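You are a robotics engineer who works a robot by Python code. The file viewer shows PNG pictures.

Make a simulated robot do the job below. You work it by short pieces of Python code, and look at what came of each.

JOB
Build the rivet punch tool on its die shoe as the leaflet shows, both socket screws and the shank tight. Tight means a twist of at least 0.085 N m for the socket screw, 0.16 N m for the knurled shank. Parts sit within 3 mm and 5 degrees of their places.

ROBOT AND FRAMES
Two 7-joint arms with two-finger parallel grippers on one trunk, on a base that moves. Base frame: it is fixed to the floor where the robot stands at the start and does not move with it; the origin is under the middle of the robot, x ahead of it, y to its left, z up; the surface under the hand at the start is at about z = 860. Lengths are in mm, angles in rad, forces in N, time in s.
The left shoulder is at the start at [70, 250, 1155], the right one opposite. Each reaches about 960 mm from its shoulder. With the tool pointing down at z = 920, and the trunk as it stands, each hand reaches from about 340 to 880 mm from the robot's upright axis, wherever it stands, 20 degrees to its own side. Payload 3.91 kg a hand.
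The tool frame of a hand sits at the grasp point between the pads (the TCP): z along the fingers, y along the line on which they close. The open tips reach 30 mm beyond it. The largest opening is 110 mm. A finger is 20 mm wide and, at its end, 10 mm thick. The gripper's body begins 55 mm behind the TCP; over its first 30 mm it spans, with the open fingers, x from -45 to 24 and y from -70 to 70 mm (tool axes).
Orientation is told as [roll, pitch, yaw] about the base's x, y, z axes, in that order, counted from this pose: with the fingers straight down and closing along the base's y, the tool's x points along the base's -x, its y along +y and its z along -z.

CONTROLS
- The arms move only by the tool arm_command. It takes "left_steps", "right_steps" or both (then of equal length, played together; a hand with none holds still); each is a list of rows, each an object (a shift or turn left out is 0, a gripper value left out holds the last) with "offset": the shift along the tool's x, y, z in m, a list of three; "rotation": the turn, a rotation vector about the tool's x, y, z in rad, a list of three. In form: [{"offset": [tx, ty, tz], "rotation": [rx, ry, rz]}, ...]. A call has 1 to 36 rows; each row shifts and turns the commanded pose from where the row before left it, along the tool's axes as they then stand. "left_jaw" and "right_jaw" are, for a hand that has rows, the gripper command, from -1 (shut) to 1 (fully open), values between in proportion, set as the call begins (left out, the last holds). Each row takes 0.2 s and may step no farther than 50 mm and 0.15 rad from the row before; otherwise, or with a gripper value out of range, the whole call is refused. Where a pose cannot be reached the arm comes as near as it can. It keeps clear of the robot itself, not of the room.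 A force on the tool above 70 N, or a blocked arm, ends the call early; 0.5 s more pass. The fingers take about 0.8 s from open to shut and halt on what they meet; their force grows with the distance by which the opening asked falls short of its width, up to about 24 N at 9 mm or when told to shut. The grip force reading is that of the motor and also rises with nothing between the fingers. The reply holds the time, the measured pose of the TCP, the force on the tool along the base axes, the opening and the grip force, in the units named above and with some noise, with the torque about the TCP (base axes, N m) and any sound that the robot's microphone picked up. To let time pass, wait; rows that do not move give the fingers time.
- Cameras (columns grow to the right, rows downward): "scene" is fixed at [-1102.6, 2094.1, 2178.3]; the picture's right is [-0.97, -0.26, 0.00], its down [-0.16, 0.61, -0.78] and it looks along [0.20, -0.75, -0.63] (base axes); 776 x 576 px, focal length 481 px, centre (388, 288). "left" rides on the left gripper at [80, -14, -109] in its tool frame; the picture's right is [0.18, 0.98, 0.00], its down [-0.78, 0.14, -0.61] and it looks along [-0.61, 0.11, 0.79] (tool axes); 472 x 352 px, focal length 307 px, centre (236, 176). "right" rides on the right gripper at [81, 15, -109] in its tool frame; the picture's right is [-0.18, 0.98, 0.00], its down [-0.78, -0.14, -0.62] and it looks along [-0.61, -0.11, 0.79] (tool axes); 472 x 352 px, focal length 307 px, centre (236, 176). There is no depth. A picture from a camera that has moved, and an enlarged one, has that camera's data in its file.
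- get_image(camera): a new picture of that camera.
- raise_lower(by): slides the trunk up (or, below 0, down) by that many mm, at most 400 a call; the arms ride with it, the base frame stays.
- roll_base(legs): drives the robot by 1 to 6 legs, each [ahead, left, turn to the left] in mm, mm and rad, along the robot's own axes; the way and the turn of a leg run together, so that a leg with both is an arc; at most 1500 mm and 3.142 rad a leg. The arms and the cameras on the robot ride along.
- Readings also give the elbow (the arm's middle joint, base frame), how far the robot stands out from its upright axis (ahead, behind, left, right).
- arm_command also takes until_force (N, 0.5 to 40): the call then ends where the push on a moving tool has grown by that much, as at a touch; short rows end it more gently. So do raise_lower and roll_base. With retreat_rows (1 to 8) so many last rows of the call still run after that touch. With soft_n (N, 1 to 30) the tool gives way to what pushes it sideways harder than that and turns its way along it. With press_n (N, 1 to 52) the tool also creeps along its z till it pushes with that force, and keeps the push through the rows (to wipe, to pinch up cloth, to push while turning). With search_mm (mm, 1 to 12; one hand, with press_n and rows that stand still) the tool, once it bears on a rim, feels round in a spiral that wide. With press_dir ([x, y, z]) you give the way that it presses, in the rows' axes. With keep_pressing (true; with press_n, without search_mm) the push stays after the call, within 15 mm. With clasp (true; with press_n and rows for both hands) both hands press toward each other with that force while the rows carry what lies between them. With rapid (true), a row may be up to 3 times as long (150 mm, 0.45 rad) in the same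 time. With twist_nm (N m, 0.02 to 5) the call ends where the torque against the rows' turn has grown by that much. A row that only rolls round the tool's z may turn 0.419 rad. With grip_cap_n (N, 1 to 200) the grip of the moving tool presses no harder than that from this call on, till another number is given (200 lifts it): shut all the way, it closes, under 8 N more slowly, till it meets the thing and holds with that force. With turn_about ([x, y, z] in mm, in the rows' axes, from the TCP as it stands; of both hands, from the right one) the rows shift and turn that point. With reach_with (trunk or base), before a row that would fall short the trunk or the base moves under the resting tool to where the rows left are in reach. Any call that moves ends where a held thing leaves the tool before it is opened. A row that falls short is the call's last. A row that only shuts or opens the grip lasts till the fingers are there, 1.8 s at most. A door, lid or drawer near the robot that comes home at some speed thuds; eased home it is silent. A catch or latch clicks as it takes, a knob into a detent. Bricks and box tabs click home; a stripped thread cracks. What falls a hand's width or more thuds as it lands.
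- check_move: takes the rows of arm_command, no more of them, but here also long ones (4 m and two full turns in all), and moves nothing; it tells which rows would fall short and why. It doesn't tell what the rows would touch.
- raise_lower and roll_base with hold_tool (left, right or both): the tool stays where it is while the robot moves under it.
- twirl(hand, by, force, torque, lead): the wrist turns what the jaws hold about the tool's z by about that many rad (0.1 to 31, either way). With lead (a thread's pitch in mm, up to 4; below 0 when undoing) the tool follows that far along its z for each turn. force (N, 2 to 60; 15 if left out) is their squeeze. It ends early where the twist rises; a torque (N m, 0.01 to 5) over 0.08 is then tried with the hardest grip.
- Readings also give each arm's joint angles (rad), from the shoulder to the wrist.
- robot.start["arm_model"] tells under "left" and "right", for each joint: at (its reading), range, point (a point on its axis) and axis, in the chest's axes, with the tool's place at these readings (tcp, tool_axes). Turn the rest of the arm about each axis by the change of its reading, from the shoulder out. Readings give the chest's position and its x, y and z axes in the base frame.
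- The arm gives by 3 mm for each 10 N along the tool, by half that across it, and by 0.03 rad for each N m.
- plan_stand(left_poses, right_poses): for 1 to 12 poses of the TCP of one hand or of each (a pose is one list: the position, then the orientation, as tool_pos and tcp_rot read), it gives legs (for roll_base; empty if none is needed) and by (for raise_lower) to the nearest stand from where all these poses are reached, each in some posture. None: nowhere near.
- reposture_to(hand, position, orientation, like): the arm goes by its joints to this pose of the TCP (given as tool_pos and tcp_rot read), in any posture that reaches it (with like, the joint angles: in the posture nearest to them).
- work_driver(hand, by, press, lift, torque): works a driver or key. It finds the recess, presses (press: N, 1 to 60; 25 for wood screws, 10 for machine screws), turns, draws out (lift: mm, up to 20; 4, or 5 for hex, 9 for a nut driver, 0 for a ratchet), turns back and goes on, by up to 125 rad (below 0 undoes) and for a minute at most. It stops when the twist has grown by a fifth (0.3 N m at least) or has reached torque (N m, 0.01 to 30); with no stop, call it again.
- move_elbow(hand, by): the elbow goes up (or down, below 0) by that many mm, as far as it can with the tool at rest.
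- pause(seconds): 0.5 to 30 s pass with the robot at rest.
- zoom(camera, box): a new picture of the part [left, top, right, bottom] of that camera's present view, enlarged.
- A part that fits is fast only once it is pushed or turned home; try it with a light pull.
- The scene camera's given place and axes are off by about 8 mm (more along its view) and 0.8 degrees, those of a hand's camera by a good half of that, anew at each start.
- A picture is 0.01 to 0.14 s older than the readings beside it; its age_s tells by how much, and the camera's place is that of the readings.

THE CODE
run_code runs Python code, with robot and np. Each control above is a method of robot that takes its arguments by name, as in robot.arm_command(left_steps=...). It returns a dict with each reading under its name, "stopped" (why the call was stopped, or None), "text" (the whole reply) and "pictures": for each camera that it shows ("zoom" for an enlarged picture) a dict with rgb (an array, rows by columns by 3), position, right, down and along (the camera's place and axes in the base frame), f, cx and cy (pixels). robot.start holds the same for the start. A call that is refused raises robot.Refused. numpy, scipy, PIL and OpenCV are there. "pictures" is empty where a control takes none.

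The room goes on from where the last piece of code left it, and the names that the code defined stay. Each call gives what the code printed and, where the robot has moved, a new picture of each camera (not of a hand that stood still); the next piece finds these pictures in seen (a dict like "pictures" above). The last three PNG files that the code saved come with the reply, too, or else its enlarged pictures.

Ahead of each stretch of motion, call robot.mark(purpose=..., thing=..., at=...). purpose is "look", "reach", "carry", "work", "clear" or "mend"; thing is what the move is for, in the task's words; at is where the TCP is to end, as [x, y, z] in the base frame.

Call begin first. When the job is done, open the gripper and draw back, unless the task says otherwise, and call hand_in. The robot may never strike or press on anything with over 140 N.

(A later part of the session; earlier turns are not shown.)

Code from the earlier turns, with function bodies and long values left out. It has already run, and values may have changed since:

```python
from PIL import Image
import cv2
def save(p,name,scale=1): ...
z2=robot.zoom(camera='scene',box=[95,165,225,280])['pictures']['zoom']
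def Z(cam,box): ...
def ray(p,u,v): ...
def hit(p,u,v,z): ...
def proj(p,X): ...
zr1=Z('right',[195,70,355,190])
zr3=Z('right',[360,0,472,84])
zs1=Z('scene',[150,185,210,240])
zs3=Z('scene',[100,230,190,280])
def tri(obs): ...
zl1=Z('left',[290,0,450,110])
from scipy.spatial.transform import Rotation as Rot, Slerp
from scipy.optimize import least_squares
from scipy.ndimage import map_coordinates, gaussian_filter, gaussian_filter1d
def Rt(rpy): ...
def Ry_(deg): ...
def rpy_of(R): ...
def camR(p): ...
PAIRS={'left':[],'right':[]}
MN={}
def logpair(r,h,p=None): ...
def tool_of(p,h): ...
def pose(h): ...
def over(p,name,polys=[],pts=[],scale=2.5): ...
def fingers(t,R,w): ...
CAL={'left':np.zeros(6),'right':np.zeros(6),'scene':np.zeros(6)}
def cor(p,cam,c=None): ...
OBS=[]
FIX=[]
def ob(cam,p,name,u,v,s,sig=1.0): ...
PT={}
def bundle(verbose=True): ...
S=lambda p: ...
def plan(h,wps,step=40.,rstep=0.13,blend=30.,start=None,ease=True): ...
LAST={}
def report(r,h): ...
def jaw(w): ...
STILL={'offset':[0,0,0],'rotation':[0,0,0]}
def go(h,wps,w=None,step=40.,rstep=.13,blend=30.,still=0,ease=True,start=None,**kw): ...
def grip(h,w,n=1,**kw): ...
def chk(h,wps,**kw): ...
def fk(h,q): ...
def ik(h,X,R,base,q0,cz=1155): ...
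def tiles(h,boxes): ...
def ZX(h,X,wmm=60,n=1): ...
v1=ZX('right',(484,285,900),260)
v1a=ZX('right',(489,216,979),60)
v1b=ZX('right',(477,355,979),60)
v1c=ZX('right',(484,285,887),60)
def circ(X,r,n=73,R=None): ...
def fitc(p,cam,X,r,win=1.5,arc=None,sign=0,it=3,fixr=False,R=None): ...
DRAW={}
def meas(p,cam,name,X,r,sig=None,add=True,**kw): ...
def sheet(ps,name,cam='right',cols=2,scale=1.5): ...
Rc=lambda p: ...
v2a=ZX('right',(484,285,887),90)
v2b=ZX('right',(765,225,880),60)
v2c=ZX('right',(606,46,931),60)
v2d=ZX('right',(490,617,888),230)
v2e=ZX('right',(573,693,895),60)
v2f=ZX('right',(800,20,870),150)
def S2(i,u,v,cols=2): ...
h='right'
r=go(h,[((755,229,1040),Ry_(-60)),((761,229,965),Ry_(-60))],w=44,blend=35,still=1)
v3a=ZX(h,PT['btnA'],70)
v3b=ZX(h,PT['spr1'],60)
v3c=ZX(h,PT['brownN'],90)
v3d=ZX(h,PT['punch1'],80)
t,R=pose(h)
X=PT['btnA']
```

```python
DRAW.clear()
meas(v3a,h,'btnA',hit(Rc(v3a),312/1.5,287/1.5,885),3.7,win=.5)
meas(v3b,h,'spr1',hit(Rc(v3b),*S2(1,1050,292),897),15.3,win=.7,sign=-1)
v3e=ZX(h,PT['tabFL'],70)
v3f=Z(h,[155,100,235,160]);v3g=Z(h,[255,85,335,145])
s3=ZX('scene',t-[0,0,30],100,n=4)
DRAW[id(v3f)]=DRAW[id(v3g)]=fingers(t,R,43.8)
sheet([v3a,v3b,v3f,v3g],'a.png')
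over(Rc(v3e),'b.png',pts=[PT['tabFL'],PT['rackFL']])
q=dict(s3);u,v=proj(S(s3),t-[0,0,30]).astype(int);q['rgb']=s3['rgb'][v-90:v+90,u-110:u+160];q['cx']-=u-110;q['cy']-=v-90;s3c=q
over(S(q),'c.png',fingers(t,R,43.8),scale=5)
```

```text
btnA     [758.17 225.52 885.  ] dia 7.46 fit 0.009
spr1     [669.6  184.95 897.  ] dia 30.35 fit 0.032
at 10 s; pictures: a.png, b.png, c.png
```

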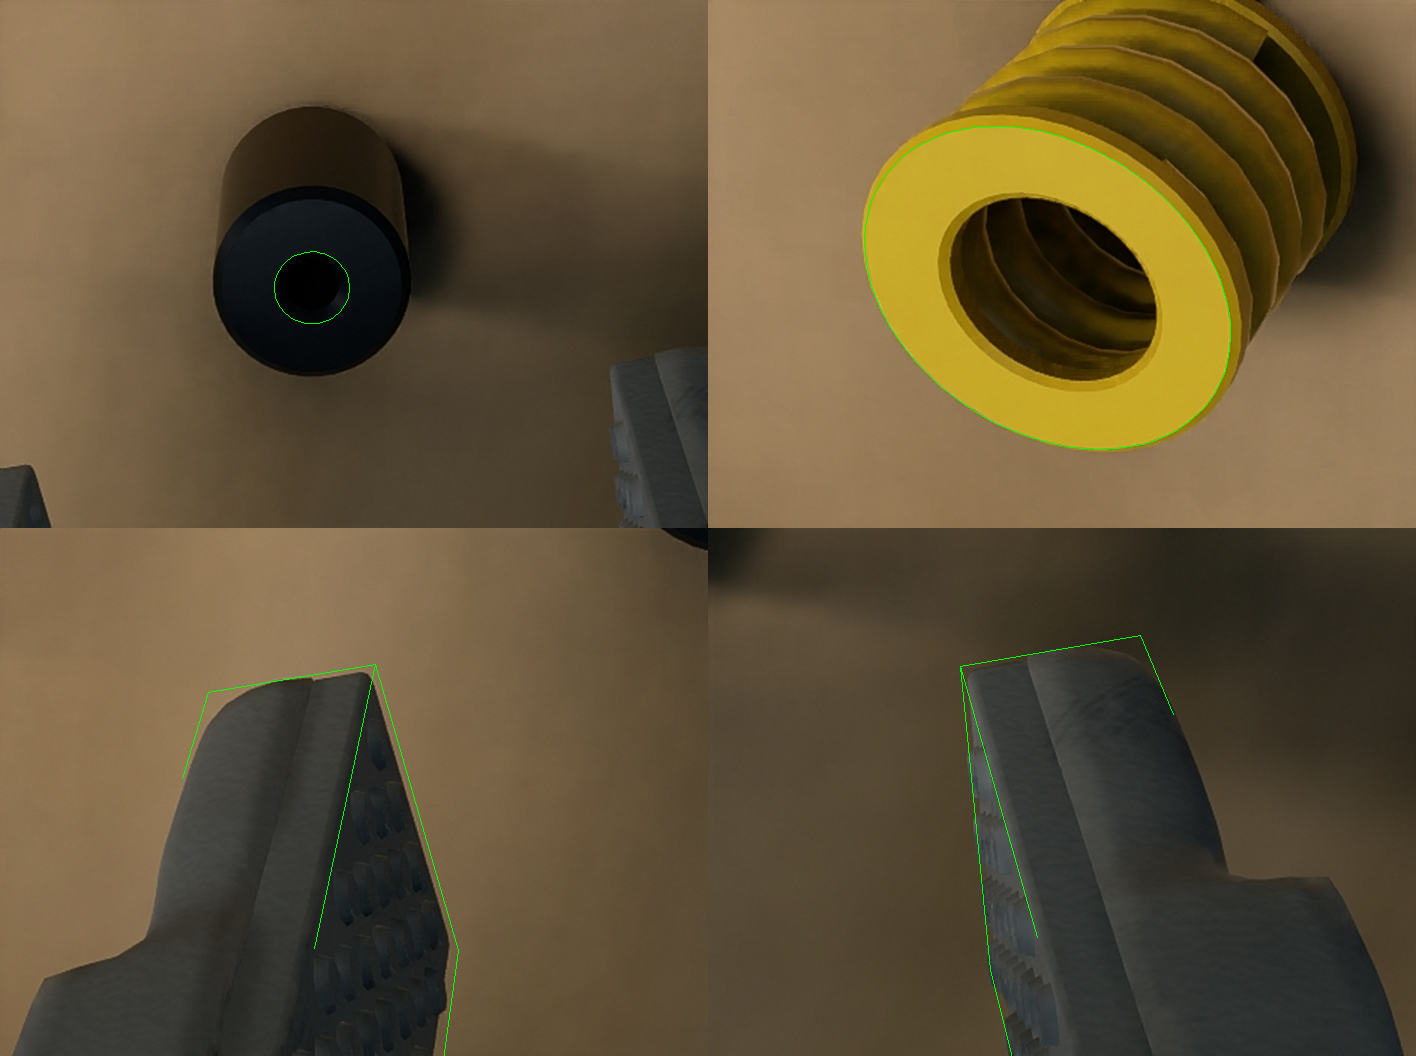

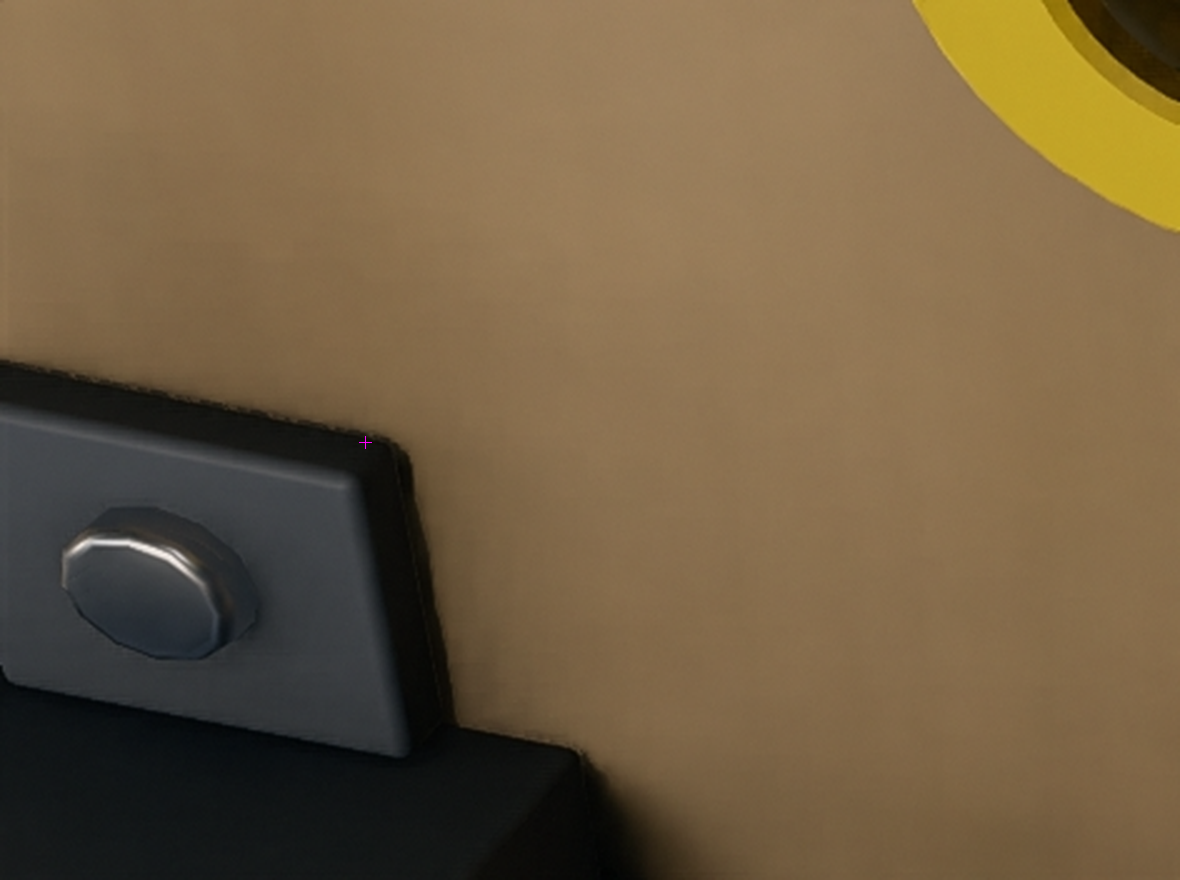

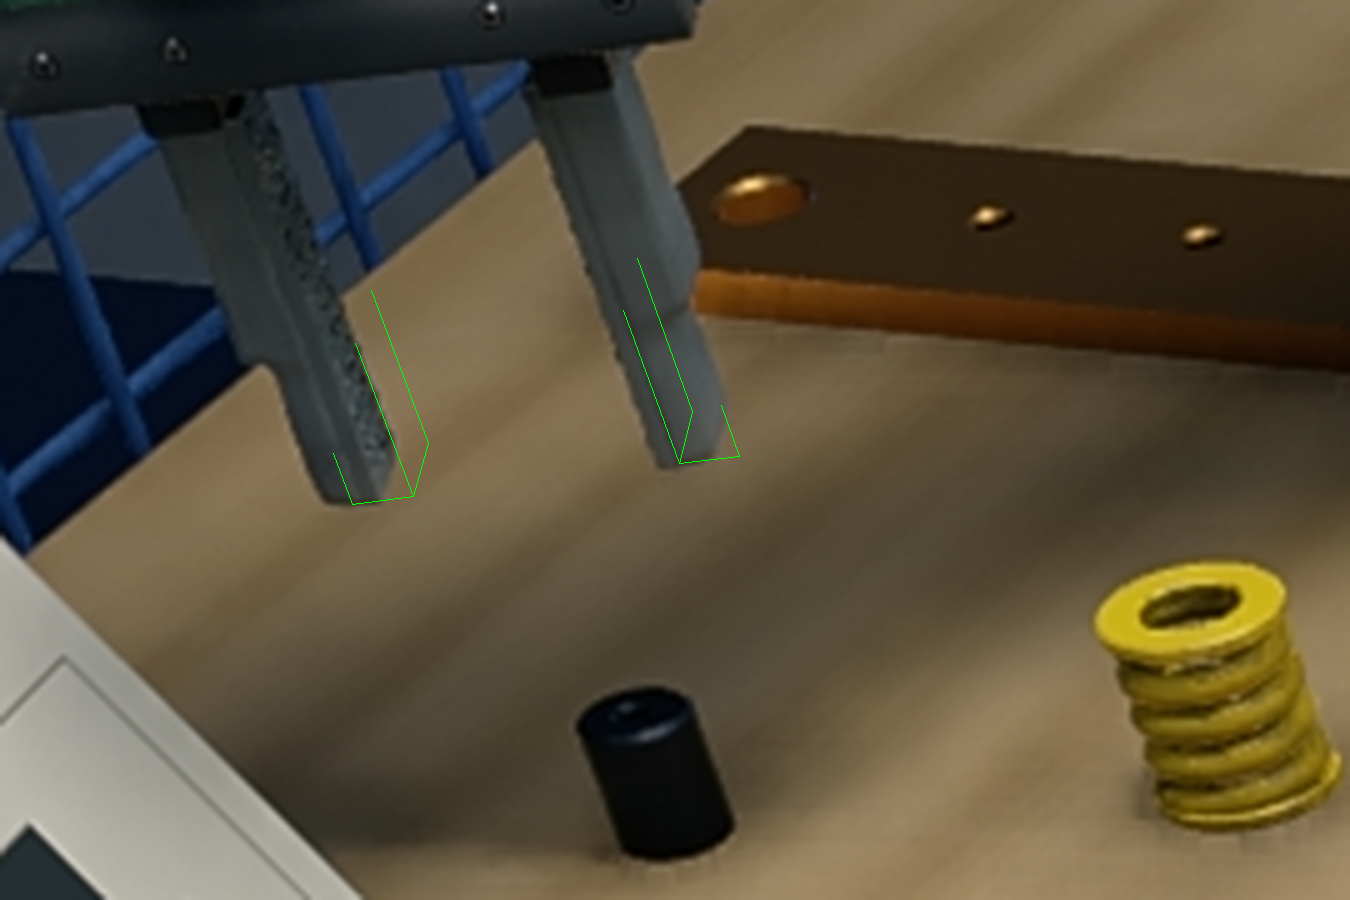

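```python
FIX[:]=[(c,p,(lambda tt,RR:tt+RR@((RR.T@(X-tt))*[1,55.3/55,1]))(*tool_of(p,c)),u,v,s) for c,p,X,u,v,s in FIX]
for c,p,X,u,v,sg in [('scene',s3c,(10,22.3,30),381/5,505/5,.8),('scene',s3c,(10,-22.3,30),655/5,470/5,.8),(h,v3f,(10,-22.3,30),*S2(2,371,670),8),(h,v3f,(-10,-22.3,30),*S2(2,450,940),8),(h,v3g,(10,22.3,30),*S2(3,968,671),8)]:
    FIX.append((c,p,t+R@np.array(X),u,v,sg))
ob(h,v3e,'tabFL',354,480,2.5,2)
OBS[:]=[o for o in OBS if not(o[2]=='btnA' and o[0]=='scene')]
ob('scene',s3c,'btnA',634,713,5,.6);ob('scene',s3c,'spr1',1190,605,5,.6)
bundle()
for hh in PAIRS: print(hh,np.array([a for a,b in PAIRS[hh]]))
X=PT['btnA'];DRAW[id(v3a)]=DRAW[id(v2b)]=[circ(X-[0,0,1],9.9),circ([X[0],X[1],861],9.9)]
X=PT['holeR'];DRAW[id(v2a)]=DRAW[id(zr3)]=[circ(X,10.25),circ(X-[0,0,12],10.25)]
sheet([v3a,v2b,v2a,zr3],'a.png')
```

```text
left [ 0.34 -1.25 -8.2 ] [ 0.53 -0.27  0.21] sd [0.53 0.56 0.66] [0.09 0.07 0.05]
right [-3.46  5.58 -1.37] [-0.11 -0.48  0.18] sd [0.32 0.39 0.53] [0.07 0.05 0.01]
scene [-5.97 -1.23  8.44] [0.31 0.12 0.03] sd [3.26 4.75 5.41] [0.08 0.08 0.11]
brownN [742.51  16.8  871.67] sd [0.82 0.67 0.84] res s0.6 r0.3 r0.3
btnA [757.1  226.77 886.63] sd [0.28 0.38 0.8 ] res r1.2 r0.6 s0.8
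holeL [479.36 306.48 888.91] sd [0.49 0.33 0.92] res r0.1 s0.6
holeR [483.8  262.73 888.09] sd [0.5  0.31 0.66] res s1.7 r2.1 r1.7
leafBL [650.1  713.81 866.9 ] sd [0.88 0.83 1.37] res s0.2 l0.2
leafBR [734.3  304.23 863.98] sd [1.07 0.65 1.65] res s0.3 l0.1
postL [476.08 353.37 986.25] sd [0.46 0.26 0.92] res r0.0 s0.1
postR [488.2  215.03 981.21] sd [0.42 0.28 0.61] res s1.5 r0.4 r0.8
punch1 [601.41  65.26 933.72] sd [0.48 0.35 0.56] res s0.6 r1.5 r2.2
punch2 [605.3   25.23 933.36] sd [0.48 0.35 0.56] res s0.5 r0.9 r1.4
rackFL [618.85  91.48 906.31] sd [0.62 0.5  0.73] res s0.7 r0.4 r0.5
rackNL [579.82  88.16 906.74] sd [0.59 0.48 0.74] res s0.9 r0.5 r0.4
rackNR [ 597.83 -118.49  906.8 ] sd [0.99 0.73 1.14] res s0.5 r0.6
redC [576.04 622.63 896.62] sd [0.68 0.59 1.09] res s0.1 l0.1
redL [569.94 691.74 896.47] sd [0.59 0.61 1.08] res s0.5 l0.4 r0.5
redNL [540.32 708.65 896.89] sd [0.57 0.64 1.08] res r0.2 l0.6 s0.5
redR [582.07 553.14 896.8 ] sd [0.67 0.53 1.06] res s0.2 l0.2
shank [615.48 -93.42 947.67] sd [0.94 0.67 1.07] res s0.2 r0.3
shoeFL [526.89 392.73 888.42] sd [0.56 0.36 0.91] res r0.1 s0.2
shoeFR [545.2  185.69 889.09] sd [0.55 0.39 0.68] res s1.0 r0.6 r0.5
spr1 [668.34 185.9  898.2 ] sd [0.3  0.35 0.52] res s0.9 l1.1 r0.1 s0.8
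stL [465.89 682.08 888.99] sd [0.61 0.64 1.09] res s0.2 r0.2
stR [478.33 543.54 889.05] sd [0.62 0.5  1.04] res s0.1 r0.1
stpL [470.18 634.6  888.93] sd [0.61 0.58 1.07] res s0.2 r0.2
stpR [474.25 591.37 888.9 ] sd [0.61 0.54 1.06] res s0.6 r0.6
tabFL [609.16 112.51 864.93] sd [0.38 0.41 0.53] res s1.1 l0.8 r1.2 r0.9
fix res [ 0.2  -0.54  0.12  0.48  0.23 -0.07 -0.23  0.5   0.83  0.26  0.92  0.47  0.38  0.24  0.41  1.17  1.4   0.1   0.86  0.62  0.73  0.18  1.05  1.25
  0.19  0.15]
left [[  79.63  -15.64 -109.7 ]]
right [[  82.02   16.3  -108.24]
 [  82.22   14.59 -107.7 ]
 [  82.5    15.99 -107.7 ]
 [  81.41   13.95 -109.76]]
at 10 s; pictures: a.png
```

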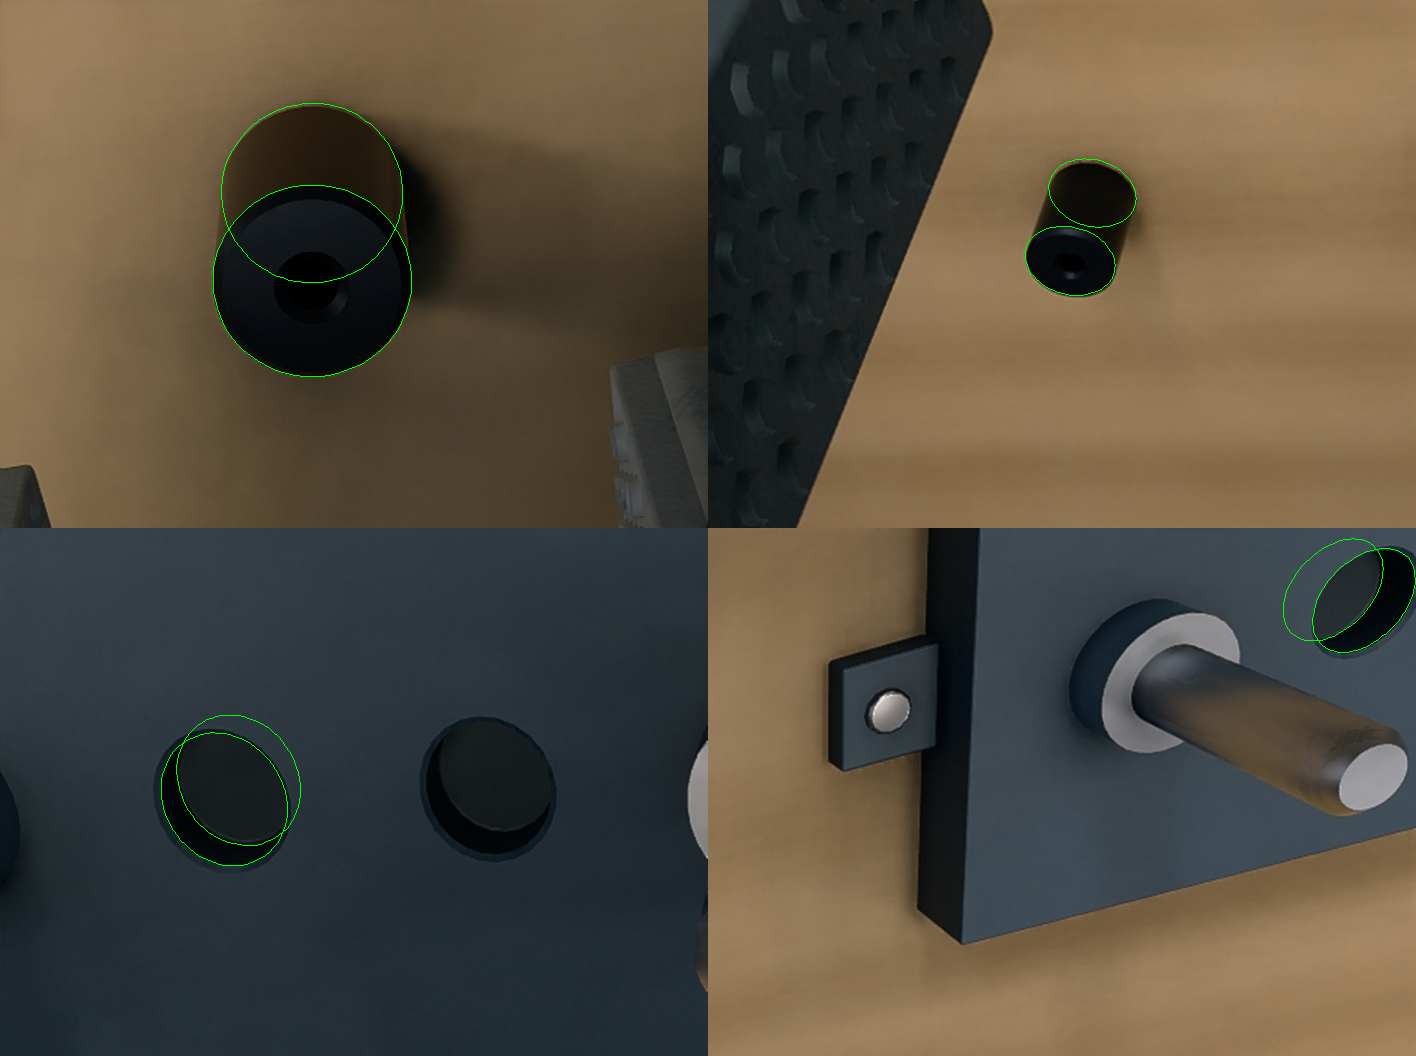

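```python
for p in (v1c,v2a):
    print(p['position'])
    for n in ('holeR','holeL'): meas(p,h,n,[*PT[n][:2],888],10.4,win=.8,add=False)
for i in range(3): print(pose(h)[0])
print(seen['right']['position'],v3a['position'],LAST['right']['pictures'].keys())
print([np.degrees(Rot.from_matrix(b@MN['right'][1].T).as_rotvec()) for a,b in PAIRS['right']])
```

```text
[ 355.6  372.9 1360.5]
holeR    [483.74 262.7  888.  ] dia 20.83 fit 0.095
holeL    [479.76 306.16 888.  ] dia 20.89 fit 0.098
[ 355.   373.7 1360.8]
holeR    [483.57 262.8  888.  ] dia 20.85 fit 0.097
holeL    [479.59 306.35 888.  ] dia 20.93 fit 0.101
[759.37 227.79 966.57]
[759.37 227.79 966.57]
[759.37 227.79 966.57]
[ 732.2  305.5 1075.7] [ 732.2  305.5 1075.7] dict_keys([])
[array([ 0.  , -0.11, -0.  ]), array([ 0.02, -0.16, -0.08]), array([ 0.12, -0.18, -0.07]), array([0.1 , 0.01, 0.06])]
at 10 s; pictures: none, as the robot has not moved
```

```python
X=PT['btnA']
robot.mark(purpose='reach',thing='die button',at=[float(X[0]),float(X[1]),908.5])
r=go(h,[((X[0],X[1],908.3),Ry_(-60))],w=32,step=20,still=1)
t,R=pose(h)
v4a=ZX(h,X,60);Xb,_=meas(v4a,h,'btnA',X,3.7,win=.7);print('in tool',R.T@(Xb-t))
if np.linalg.norm((R.T@(Xb-t))[:2])<1.5:
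    r=grip(h,0)
    t,R=pose(h);v4b=ZX(h,X,60);Xb,_=meas(v4b,h,'btnA',X,3.7,win=.7,add=False);print('in tool',R.T@(Xb-t))
    sheet([v4a,v4b],'a.png')
else: sheet([v4a],'a.png')
```

```text
right t=11.1 pose [757.92 227.2  908.64] [  0.17   0.01 -60.44] read [758.0, 227.9, 907.9] F [0.0, -0.1, 0.5] M [-0.01, -0.01, 0.02] w 31.7 g 0.3 stop: None
   q [1.269, 0.595, -1.599, 1.204, -1.74, 1.293, -1.218] elbow [509.7, -33.3, 1202.1] chest [21.6, 323.5, 1304.5]
   > right joints allow a turn about the tool's z of: [4.189, -1.745]
btnA     [757.22 227.07 886.63] dia 7.83 fit 0.166
in tool [ 0.22 -0.75 22.01]
right t=11.7 pose [757.29 228.09 906.46] [  0.02   0.03 -60.42] read [758.2, 228.7, 907.4] F [-1.0, 0.1, -0.2] M [0.02, 0.03, -0.04] w 19.0 g 24.2 stop: None
   q [1.269, 0.593, -1.599, 1.203, -1.74, 1.293, -1.218] elbow [507.9, -31.2, 1201.7] chest [21.7, 323.5, 1304.5]
   > right joints allow a turn about the tool's z of: [4.189, -1.745]
btnA     [757.11 226.37 886.63] dia 7.61 fit 0.192
in tool [-1.42 -1.01 19.83]
at 12 s; pictures: scene, right, a.png
```

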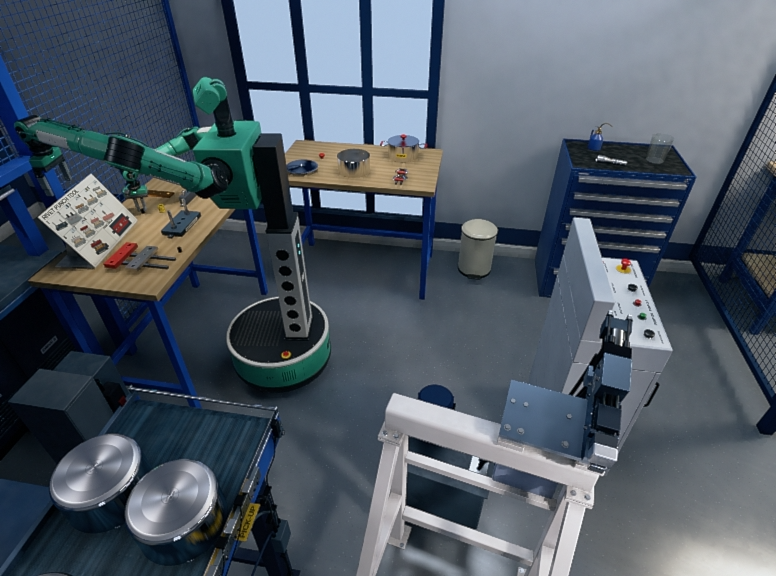

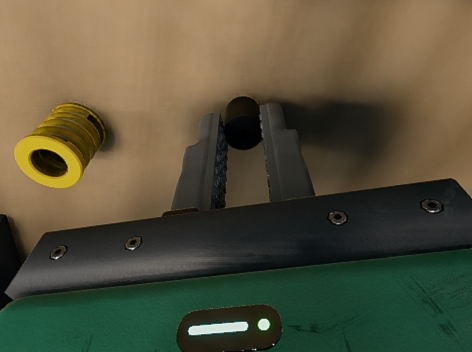

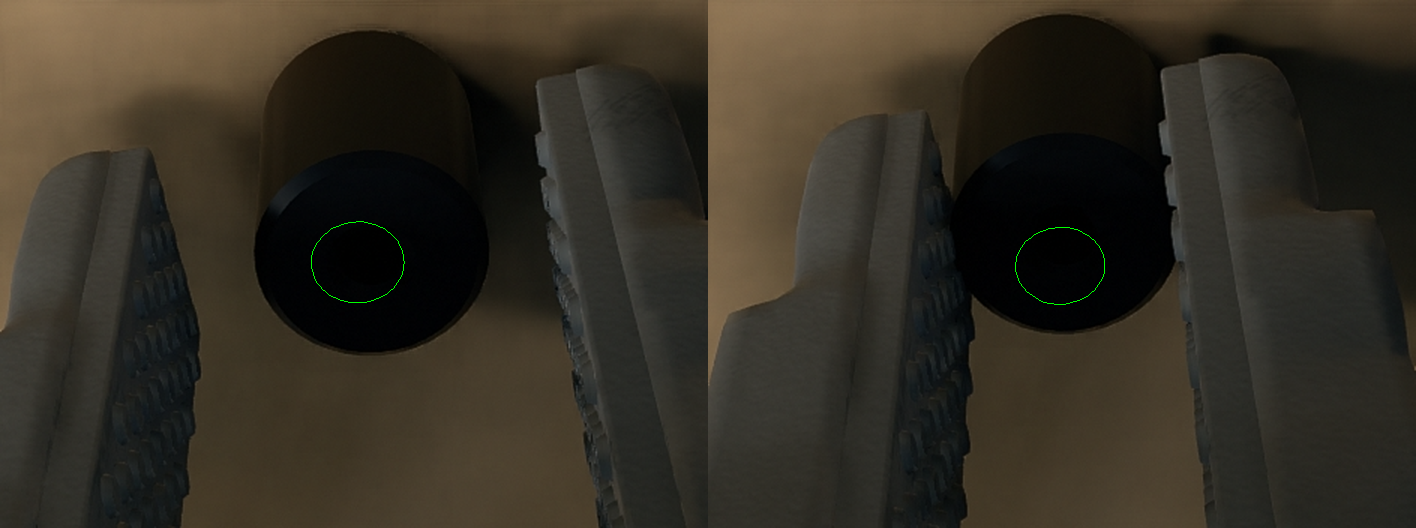

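```python
STA={}   # station -> 6 corrections (base axes), about the TCP
STP={}   # station -> (tcp, prior mean, sd pos, sd rot)
def key(p): return tuple(np.round(p['position'],2))
def cor(p,cam,c=None,st=None):
    c=CAL[cam] if c is None else c
    if '_R' not in p: p['_R']=camR(p)
    if '_k' not in p: p['_k']=key(p)
    R=p['_R'];pos=p['position'];k=p['_k']
    if k in STA:
        s=STA[k] if st is None else st;dR=cv2.Rodrigues(np.array(s[3:]))[0];t0=STP[k][0]
        pos=t0+s[:3]+dR@(pos-t0);R=dR@R
    R2=R@cv2.Rodrigues(np.array(c[3:]))[0]
    return dict(rgb=p['rgb'],f=p['f'],cx=p['cx'],cy=p['cy'],position=pos+R@c[:3],right=R2[:,0],down=R2[:,1],along=R2[:,2])
def setsta(p,h,t,R,sp=.55,sr=.0012):
    t0,R_=tool_of(p,h);s=np.r_[t-t0,Rot.from_matrix(R@R_.T).as_rotvec()];STA[key(p)]=s.copy();STP[key(p)]=(t0,s,sp,sr)
def toolp(p,h='right'):
    t,R=tool_of(p,h);s=STA.get(key(p),np.zeros(6));return t+s[:3],Rot.from_rotvec(s[3:]).as_matrix()@R
def pose(h='right'): return toolp(robot.get_image(camera=h)['pictures'][h],h)
def mixR(A,B,k): return Rot.from_rotvec(k*Rot.from_matrix(B@A.T).as_rotvec()).as_matrix()@A
for hh,p,i in [('left',zl1,0),('right',zr1,0),('right',v1,1),('right',v2a,2),('right',v3a,3),('right',v4a,4),('right',v4b,5)]:
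    a,b=PAIRS[hh][i];Rr=camR(p)@b.T;tr=p['position']-Rr@a;t0,R_=tool_of(p,hh);setsta(p,hh,(t0+tr)/2,mixR(R_,Rr,.5))
# finger points in the tool frame
FIX2=[]
for c,p,X,u,v,s in FIX:
    ref=v3a if c=='scene' else p;hh='right' if c=='scene' else c;t0,R_=tool_of(ref,hh);FIX2.append((c,p,ref,t0,R_,R_.T@(X-t0),u,v,s))
CON=[]  # extra constraints: (names, function)
from scipy.sparse import lil_matrix
def bundle(show=None):
    from collections import Counter
    cnt=Counter({n:len({key(o[1]) for o in OBS if o[2]==n}) for n in {o[2] for o in OBS}})
    names=sorted(n for n in cnt if cnt[n]>1);use=[o for o in OBS if o[2] in names];cams=['left','right','scene']
    sts=sorted({key(o[1]) for o in use if key(o[1]) in STA}|{key(f[2]) for f in FIX2})
    x0=np.concatenate([CAL[c] for c in cams]+[STA[k] for k in sts]+[PT[n] if n in PT else tri([(cor(o[1],o[0]),o[3],o[4]) for o in use if o[2]==n])[0] for n in names])
    ic={c:6*i for i,c in enumerate(cams)};ik_={k:18+6*i for i,k in enumerate(sts)};ip={n:18+6*len(sts)+3*i for i,n in enumerate(names)}
    pri={'left':[5]*3+[.009]*3,'right':[5]*3+[.009]*3,'scene':[8,8,16]+[.014]*3}
    for o in use: cor(o[1],o[0])
    for o in FIX2: cor(o[1],o[0]);o[2].setdefault('_k',key(o[2]))
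    def f(x):
        cache={};r=[]
        def cc(p,c):
            if id(p) not in cache:
                k=p['_k'];cache[id(p)]=cor(p,c,x[ic[c]:ic[c]+6],x[ik_[k]:ik_[k]+6] if k in ik_ else None)
            return cache[id(p)]
        def pj(p,X):
            d=X-p['position'];w=p['f']/(d@p['along']);return np.array([p['cx']+w*(d@p['right']),p['cy']+w*(d@p['down'])])
        for c,p,n,u,v,s in use: r.append((pj(cc(p,c),x[ip[n]:ip[n]+3])-(u,v))/s)
        for c,p,ref,t0,R_,Xt,u,v,s in FIX2:
            st=x[ik_[ref['_k']]:][:6];r.append((pj(cc(p,c),t0+st[:3]+cv2.Rodrigues(np.array(st[3:]))[0]@R_@Xt)-(u,v))/s)
        for c in cams: r.append(x[ic[c]:ic[c]+6]/pri[c])
        for k in sts: r.append((x[ik_[k]:ik_[k]+6]-STP[k][1])/np.repeat(STP[k][2:],3))
        for ns,fn in CON:
            if all(n in ip for n in ns): r.append(np.atleast_1d(fn(*[x[ip[n]:ip[n]+3] for n in ns])))
        return np.concatenate(r)
    s=least_squares(f,x0,x_scale='jac',loss='soft_l1',f_scale=2.5,max_nfev=12);x=s.x;sd=np.sqrt(np.diag(np.linalg.inv(s.jac.T@s.jac)))
    for c in cams: CAL[c]=x[ic[c]:ic[c]+6]
    print('right',CAL['right'][:3],np.degrees(CAL['right'][3:]),'sd',sd[6:9],np.degrees(sd[9:12]),'cost %.1f dof %d'%(2*s.cost,len(s.fun)-len(x)))
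    for k in sts: STA[k]=x[ik_[k]:ik_[k]+6]
    for n in names:
        PT[n]=x[ip[n]:ip[n]+3];rs=[(o[0][0],np.linalg.norm(s.fun[2*k:2*k+2])) for k,o in enumerate(use) if o[2]==n]
        if show is None or n in show or max(b for a,b in rs)>3: print(n,PT[n],'sd',sd[ip[n]:ip[n]+3],'res',' '.join('%s%.1f'%a for a in rs))
EST={}
def report(r,h,pred=None):
    LAST[h]=r;p=robot.get_image(camera=h)['pictures'][h];logpair(r,h,p);t0,R_=tool_of(p,h)
    t=(t0+np.array(r[h+'_tool_pos']))/2;R=mixR(R_,Rt(r[h+'_tcp_rot']),.5);P=.55**2;Q=.0012**2;tm=t
    if pred is not None and np.linalg.norm(pred[0]-t)<2.5:
        k=pred[2]/(pred[2]+P);t=pred[0]+k*(t-pred[0]);P*=k
        k=pred[3]/(pred[3]+Q);R=mixR(pred[1],R,k);Q*=k
    EST[h]=(P,Q);setsta(p,h,t,R,np.sqrt(P),np.sqrt(Q))
    print('t=%.1f'%r['clock'],'pose',t,np.degrees(rpy_of(R)),'raw',tm,'F',r[h+'_force'],'M',r[h+'_moment'],'w',r[h+'_width'],'g',r[h+'_grasp_force'],'stop:',r['stopped'])
    print('   q',r[h+'_joint angles'],'elbow',r[h+'_elbow'],'chest z',r['chest position'][2])
    for l in r['text'].split('\n'):
        if not l.startswith(('left_','right_','clock','trunk travel','robot x','stands','chest','right joints allow')): print('   >',l)
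    return r
EST['right']=(.3,.0012**2)
def cmd(h,rows,w=None,**kw):
    t,R=pose(h);d=0;an=0
    for q in rows:
        o=np.array(q['offset'])*1000;t=t+R@o;R=R@Rot.from_rotvec(q['rotation']).as_matrix();d+=np.linalg.norm(o);an+=np.linalg.norm(q['rotation'])
    a={h+'_steps':rows}
    if w is not None: a[h+'_jaw']=jaw(w)
    r=robot.arm_command(**a,**kw)
    free=r['stopped'] is None and not({'press_n','soft_n','turn_about'}&set(kw))
    return report(r,h,(t,R,EST[h][0]+min(.25+.01*d,.8)**2,EST[h][1]+min(.0006+.00003*d+.01*an,.005)**2) if free else None)
def go(h,wps,w=None,step=40.,rstep=.13,blend=30.,still=0,ease=True,start=None,**kw):
    return cmd(h,plan(h,wps,step,rstep,blend,start=start,ease=ease)+[STILL]*still,w,**kw)
def grip(h,w,n=1,**kw): return cmd(h,[STILL]*n,w,**kw)
OBS[:]=[o for o in OBS if o[1] is not v4a and not (o[1] is zr1 and o[2].startswith('punch'))]
ob(h,zr1,'punch1',969,401,2.5);ob(h,zr1,'punch2',784,445,2.5)
OBS[:]=[(o[0],o[1],o[2],o[3],o[4],1.2) if o[2].startswith('hole') else o for o in OBS]
DRAW.clear()
v4c=ZX(h,PT['spr1'],60);meas(v4c,h,'spr1',PT['spr1'],15.6,win=2,sign=-1,it=2,add=False);
Xs,_=meas(v4c,h,'spr1',hit(Rc(seen['right']),49,163,898.2),9,win=1.5,sign=1)
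v4d=ZX(h,PT['btnA'],50,n=6)
meas(v4d,h,'btnA',PT['btnA'],3.7,win=1.2,sign=1,add=False)
q=dict(v4d);q['rgb']=(255*(v4d['rgb']/255)**.5).astype('uint8');DRAW[id(q)]=DRAW[id(v4d)]
sheet([v4c,q],'a.png')
CON+=[(('shoeFL','shoeFR'),lambda a,b:(a[2]-b[2])/.2),(('redL','redR','redC'),lambda a,b,c:np.r_[a[2]-b[2],a[2]-c[2]]/.2),(('stL','stR'),lambda a,b:(a[2]-b[2])/.2),(('rackFL','rackNL','rackNR'),lambda a,b,c:np.r_[a[2]-b[2],a[2]-c[2]]/.2),(('holeL','holeR','postL','postR'),lambda a,b,c,d:np.r_[a[2]-b[2],((a+b-c-d)/2)[:2]]/.15)]
bundle(['btnA','spr1','holeL','holeR','postL','postR','shoeFL'])
print(pose())
```

```text
spr1     [669.65 188.23 898.2 ] dia 30.21 fit 0.049
spr1     [670.04 188.86 898.2 ] dia 17.00 fit 0.022
btnA     [757.32 227.38 886.63] dia 8.87 fit 0.195
right [-3.23  5.82 -1.42] [-0.15 -0.46  0.11] sd [0.4  0.44 0.7 ] [0.1  0.09 0.09] cost 38.8 dof 93
btnA [758.38 227.16 885.38] sd [0.53 0.6  0.9 ] res r0.3 r0.1 s0.1
holeL [480.45 306.56 887.47] sd [0.62 0.52 0.91] res r0.7 s0.7
holeR [484.43 262.85 887.46] sd [0.62 0.55 0.91] res s1.1 r0.7 r0.9
postL [476.28 354.19 986.02] sd [0.64 0.49 1.  ] res r0.2 s0.4
postR [488.76 215.24 980.2 ] sd [0.57 0.54 0.77] res s0.8 r0.1 r0.4
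shoeFL [527.11 393.65 887.93] sd [0.76 0.62 0.84] res r0.0 s0.1
spr1 [669.21 186.13 897.25] sd [0.54 0.57 0.7 ] res s0.7 l0.7 r0.3 s0.9 r0.3
(array([757.49, 227.78, 907.62]), array([[-0.49,  0.87,  0.  ],
       [ 0.87,  0.49,  0.  ],
       [ 0.  ,  0.  , -1.  ]]))
at 12 s; pictures: a.png
```

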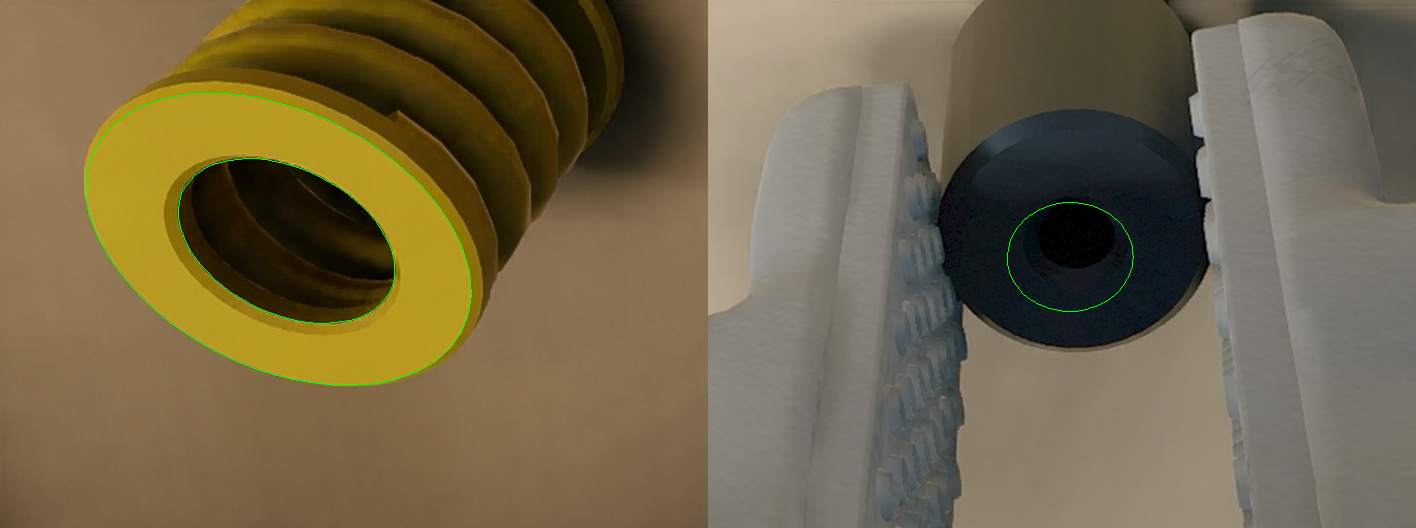

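```python
DRAW.clear()
meas(v4c,h,'spr1',PT['spr1'],15.2,win=1.2,sign=-1)
Xb,_=meas(v4d,h,'b',PT['btnA']-[0,0,1],9.9,win=1.2,arc=[(70,170),(250,350)],add=False);t,R=pose();print('in tool',R.T@(Xb-t))
e=PT['postL']-PT['postR'];YS=np.degrees(np.arctan2(e[1],e[0]))-180;print('shoe yaw',YS)
X=PT['holeR']
robot.mark(purpose='carry',thing='die button',at=[float(X[0]),float(X[1]),923])
r=go(h,[((t[0],t[1],990),Ry_(-60)),((X[0]+60,X[1],995),Ry_(YS)),((X[0],X[1],985),Ry_(YS))],blend=45,still=1)
def gam(p,g=.6):
    q=dict(p);q['rgb']=(255*(p['rgb']/255)**g).astype('uint8');DRAW[id(q)]=DRAW.get(id(p),[]);return q
v5=[ZX(h,PT['holeR'],45,3),ZX(h,PT['holeL'],45,3),ZX(h,PT['postR'],40),ZX(h,PT['shoeFR'],45)]
meas(v5[0],h,'holeR',PT['holeR'],10.3,add=False);meas(v5[1],h,'holeL',PT['holeL'],10.3,add=False);meas(v5[2],h,'postR',PT['postR'],5.8,add=False)
sheet([gam(p) for p in v5],'a.png')
```

```text
spr1     [669.23 186.18 897.25] dia 31.93 fit 0.034
b        [757.74 226.94 884.38] dia 19.60 fit 0.026
in tool [-0.86 -0.21 23.25]
shoe yaw -84.86739303970064
t=14.3 pose [483.78 262.61 984.8 ] [ -0.07  -0.14 -84.63] raw [483.57 262.53 984.74] F [0.0, -0.1, -0.4] M [-0.01, 0.01, 0.0] w 19.0 g 23.4 stop: None
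   q [1.274, 0.801, -1.616, 2.166, -1.888, 1.478, -0.047] elbow [481.1, -107.7, 1217.5] chest z 1304.5
holeR    [483.82 264.58 887.46] dia 21.60 fit 0.107
holeL    [480.18 308.56 887.47] dia 22.34 fit 0.023
postR    [488.99 214.77 980.2 ] dia 11.82 fit 0.213
at 14 s; pictures: scene, right, a.png
```

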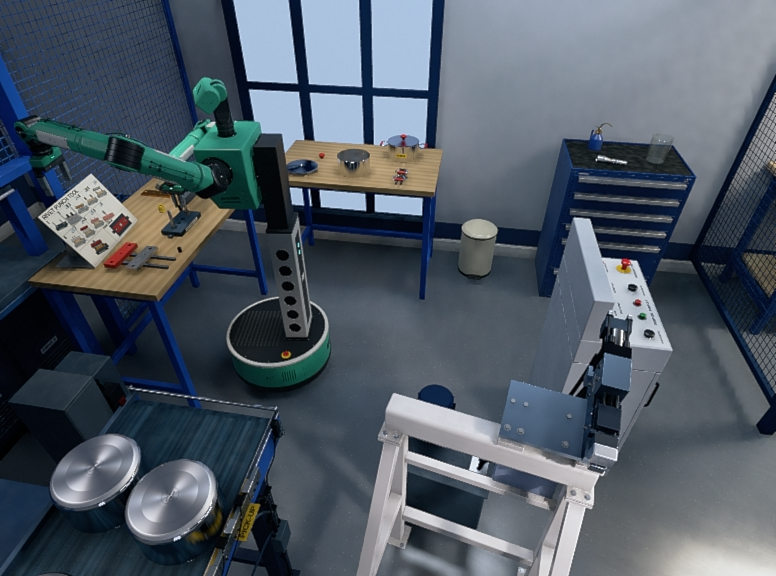

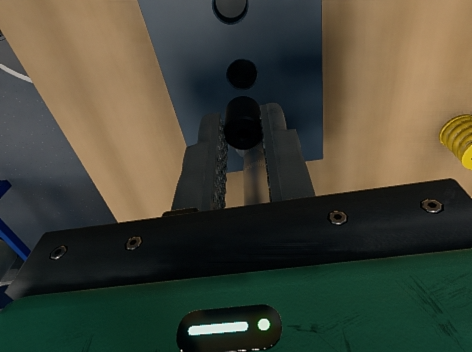

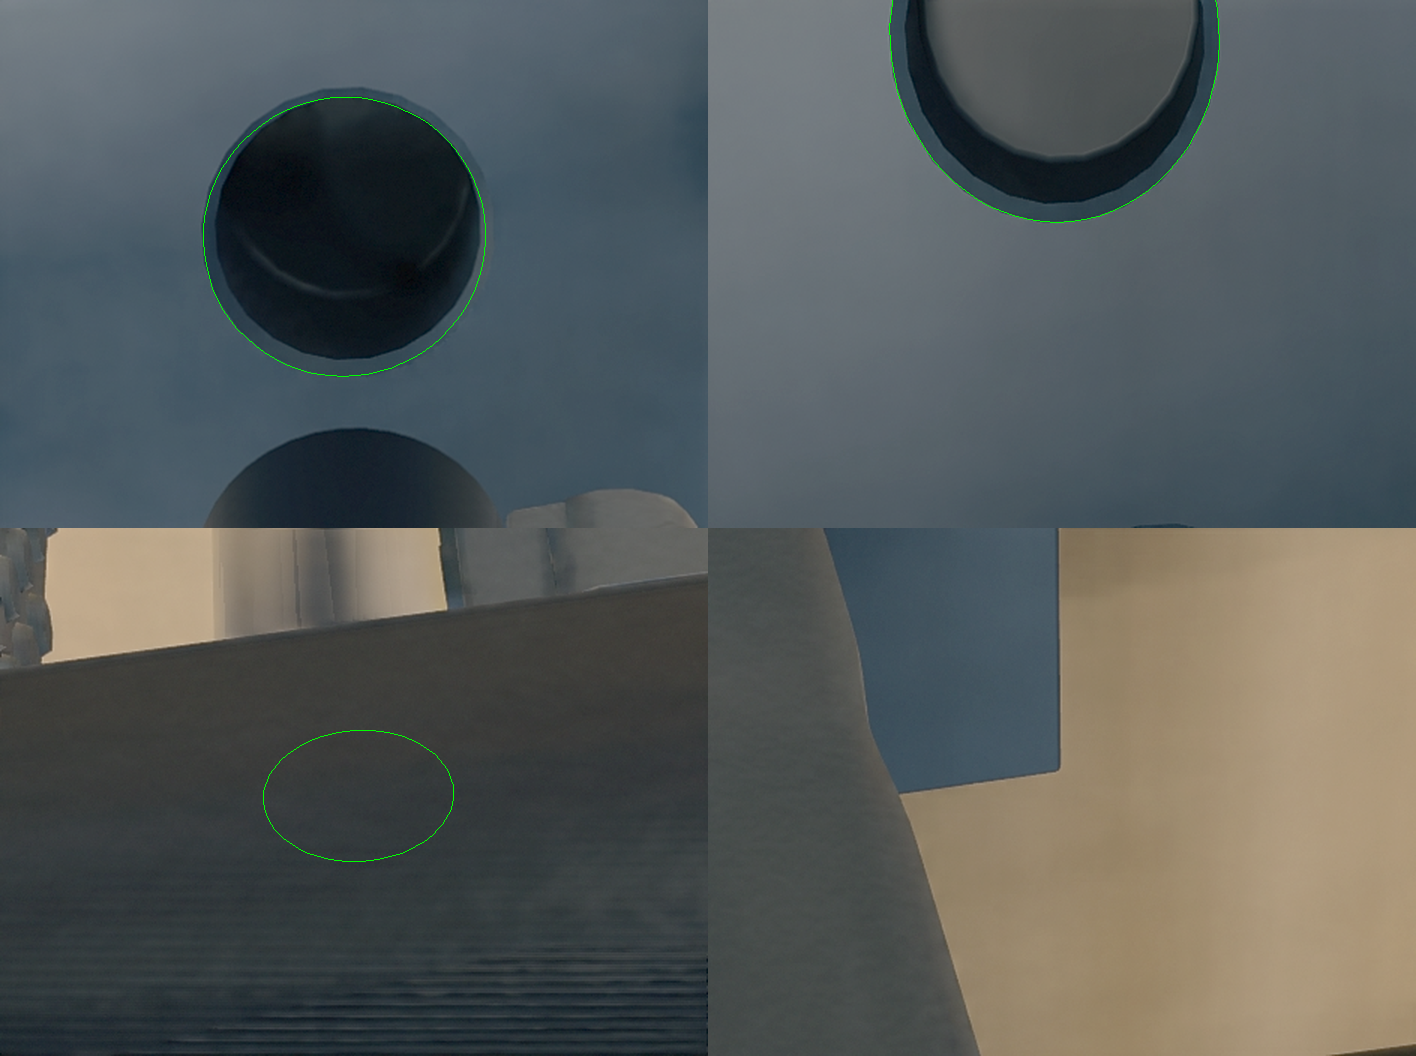

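```python
DRAW.clear()
meas(v5[0],h,'holeR',hit(Rc(v5[0]),348/1.5,227/1.5,887),10.15,win=.5,sign=1)
meas(v5[1],h,'holeL',[480.2,308.4,887],10.15,win=.5,sign=1)
ob(h,v5[3],'shoeFR',*S2(3,1060,770),1,1.5)
meas(v4c,h,'spr1',hit(Rc(v4c),281/1.5,243/1.5,897.25),15.15,win=.6,sign=-1)
sheet([gam(v5[0]),gam(v5[1]),v4c],'a.png')
CON+=[(('holeR','shoeFR'),lambda a,b:(a[2]-b[2]+1)/.2)]
bundle(['btnA','spr1','holeL','holeR','postL','postR','shoeFL'])
t,R=pose();print(t,np.degrees(rpy_of(R)))
vb=ZX(h,t+R@[0,0,33],60,4)
Xb,_=meas(vb,h,'b',t+R@[-.8,-.2,23.25],9.8,win=1.,arc=[(50,140),(230,320)],add=False);print('top in tool',R.T@(Xb-t))
Xc,_=meas(vb,h,'b',t+R@[-.8,-.2,46.25],9.8,win=1.,arc=[(20,170)],add=False);print('bottom in tool',R.T@(Xc-t))
print('hole in tool',R.T@(PT['holeR']-t))
sheet([gam(vb)],'b.png',scale=2)
```

```text
holeR    [484.13 265.11 887.  ] dia 20.26 fit 0.026
holeL    [480.2  308.65 887.  ] dia 20.27 fit 0.018
spr1     [668.88 185.51 897.25] dia 30.66 fit 0.022
right [-3.11  5.84 -1.25] [-0.16 -0.46  0.13] sd [0.38 0.41 0.6 ] [0.09 0.08 0.09] cost 47.4 dof 100
btnA [758.56 227.28 885.21] sd [0.5  0.59 0.86] res r0.5 r0.2 s0.2
holeL [480.6  306.8  886.99] sd [0.42 0.45 0.78] res r0.6 s1.1 r0.1
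holeR [484.52 263.19 886.96] sd [0.41 0.48 0.77] res s1.6 r0.2 r0.4 r0.3
postL [476.4  354.47 985.92] sd [0.47 0.44 0.91] res r0.2 s0.4
postR [488.89 215.5  980.02] sd [0.4  0.49 0.71] res s0.9 r0.1 r0.4
shoeFL [527.24 393.95 887.88] sd [0.59 0.56 0.77] res r0.1 s0.1
spr1 [669.37 186.27 897.15] sd [0.45 0.56 0.67] res s0.7 l0.7 r0.1 s0.7 r0.1
[483.98 261.04 985.09] [ -0.06  -0.17 -84.65]
b        [483.97 260.05 961.84] dia 19.59 fit 0.029
top in tool [-0.91 -0.08 23.25]
b        [484.   260.22 938.84] dia 19.79 fit 0.009
bottom in tool [-0.67 -0.01 46.25]
hole in tool [ 2.39  0.84 98.12]
at 14 s; pictures: a.png, b.png
```

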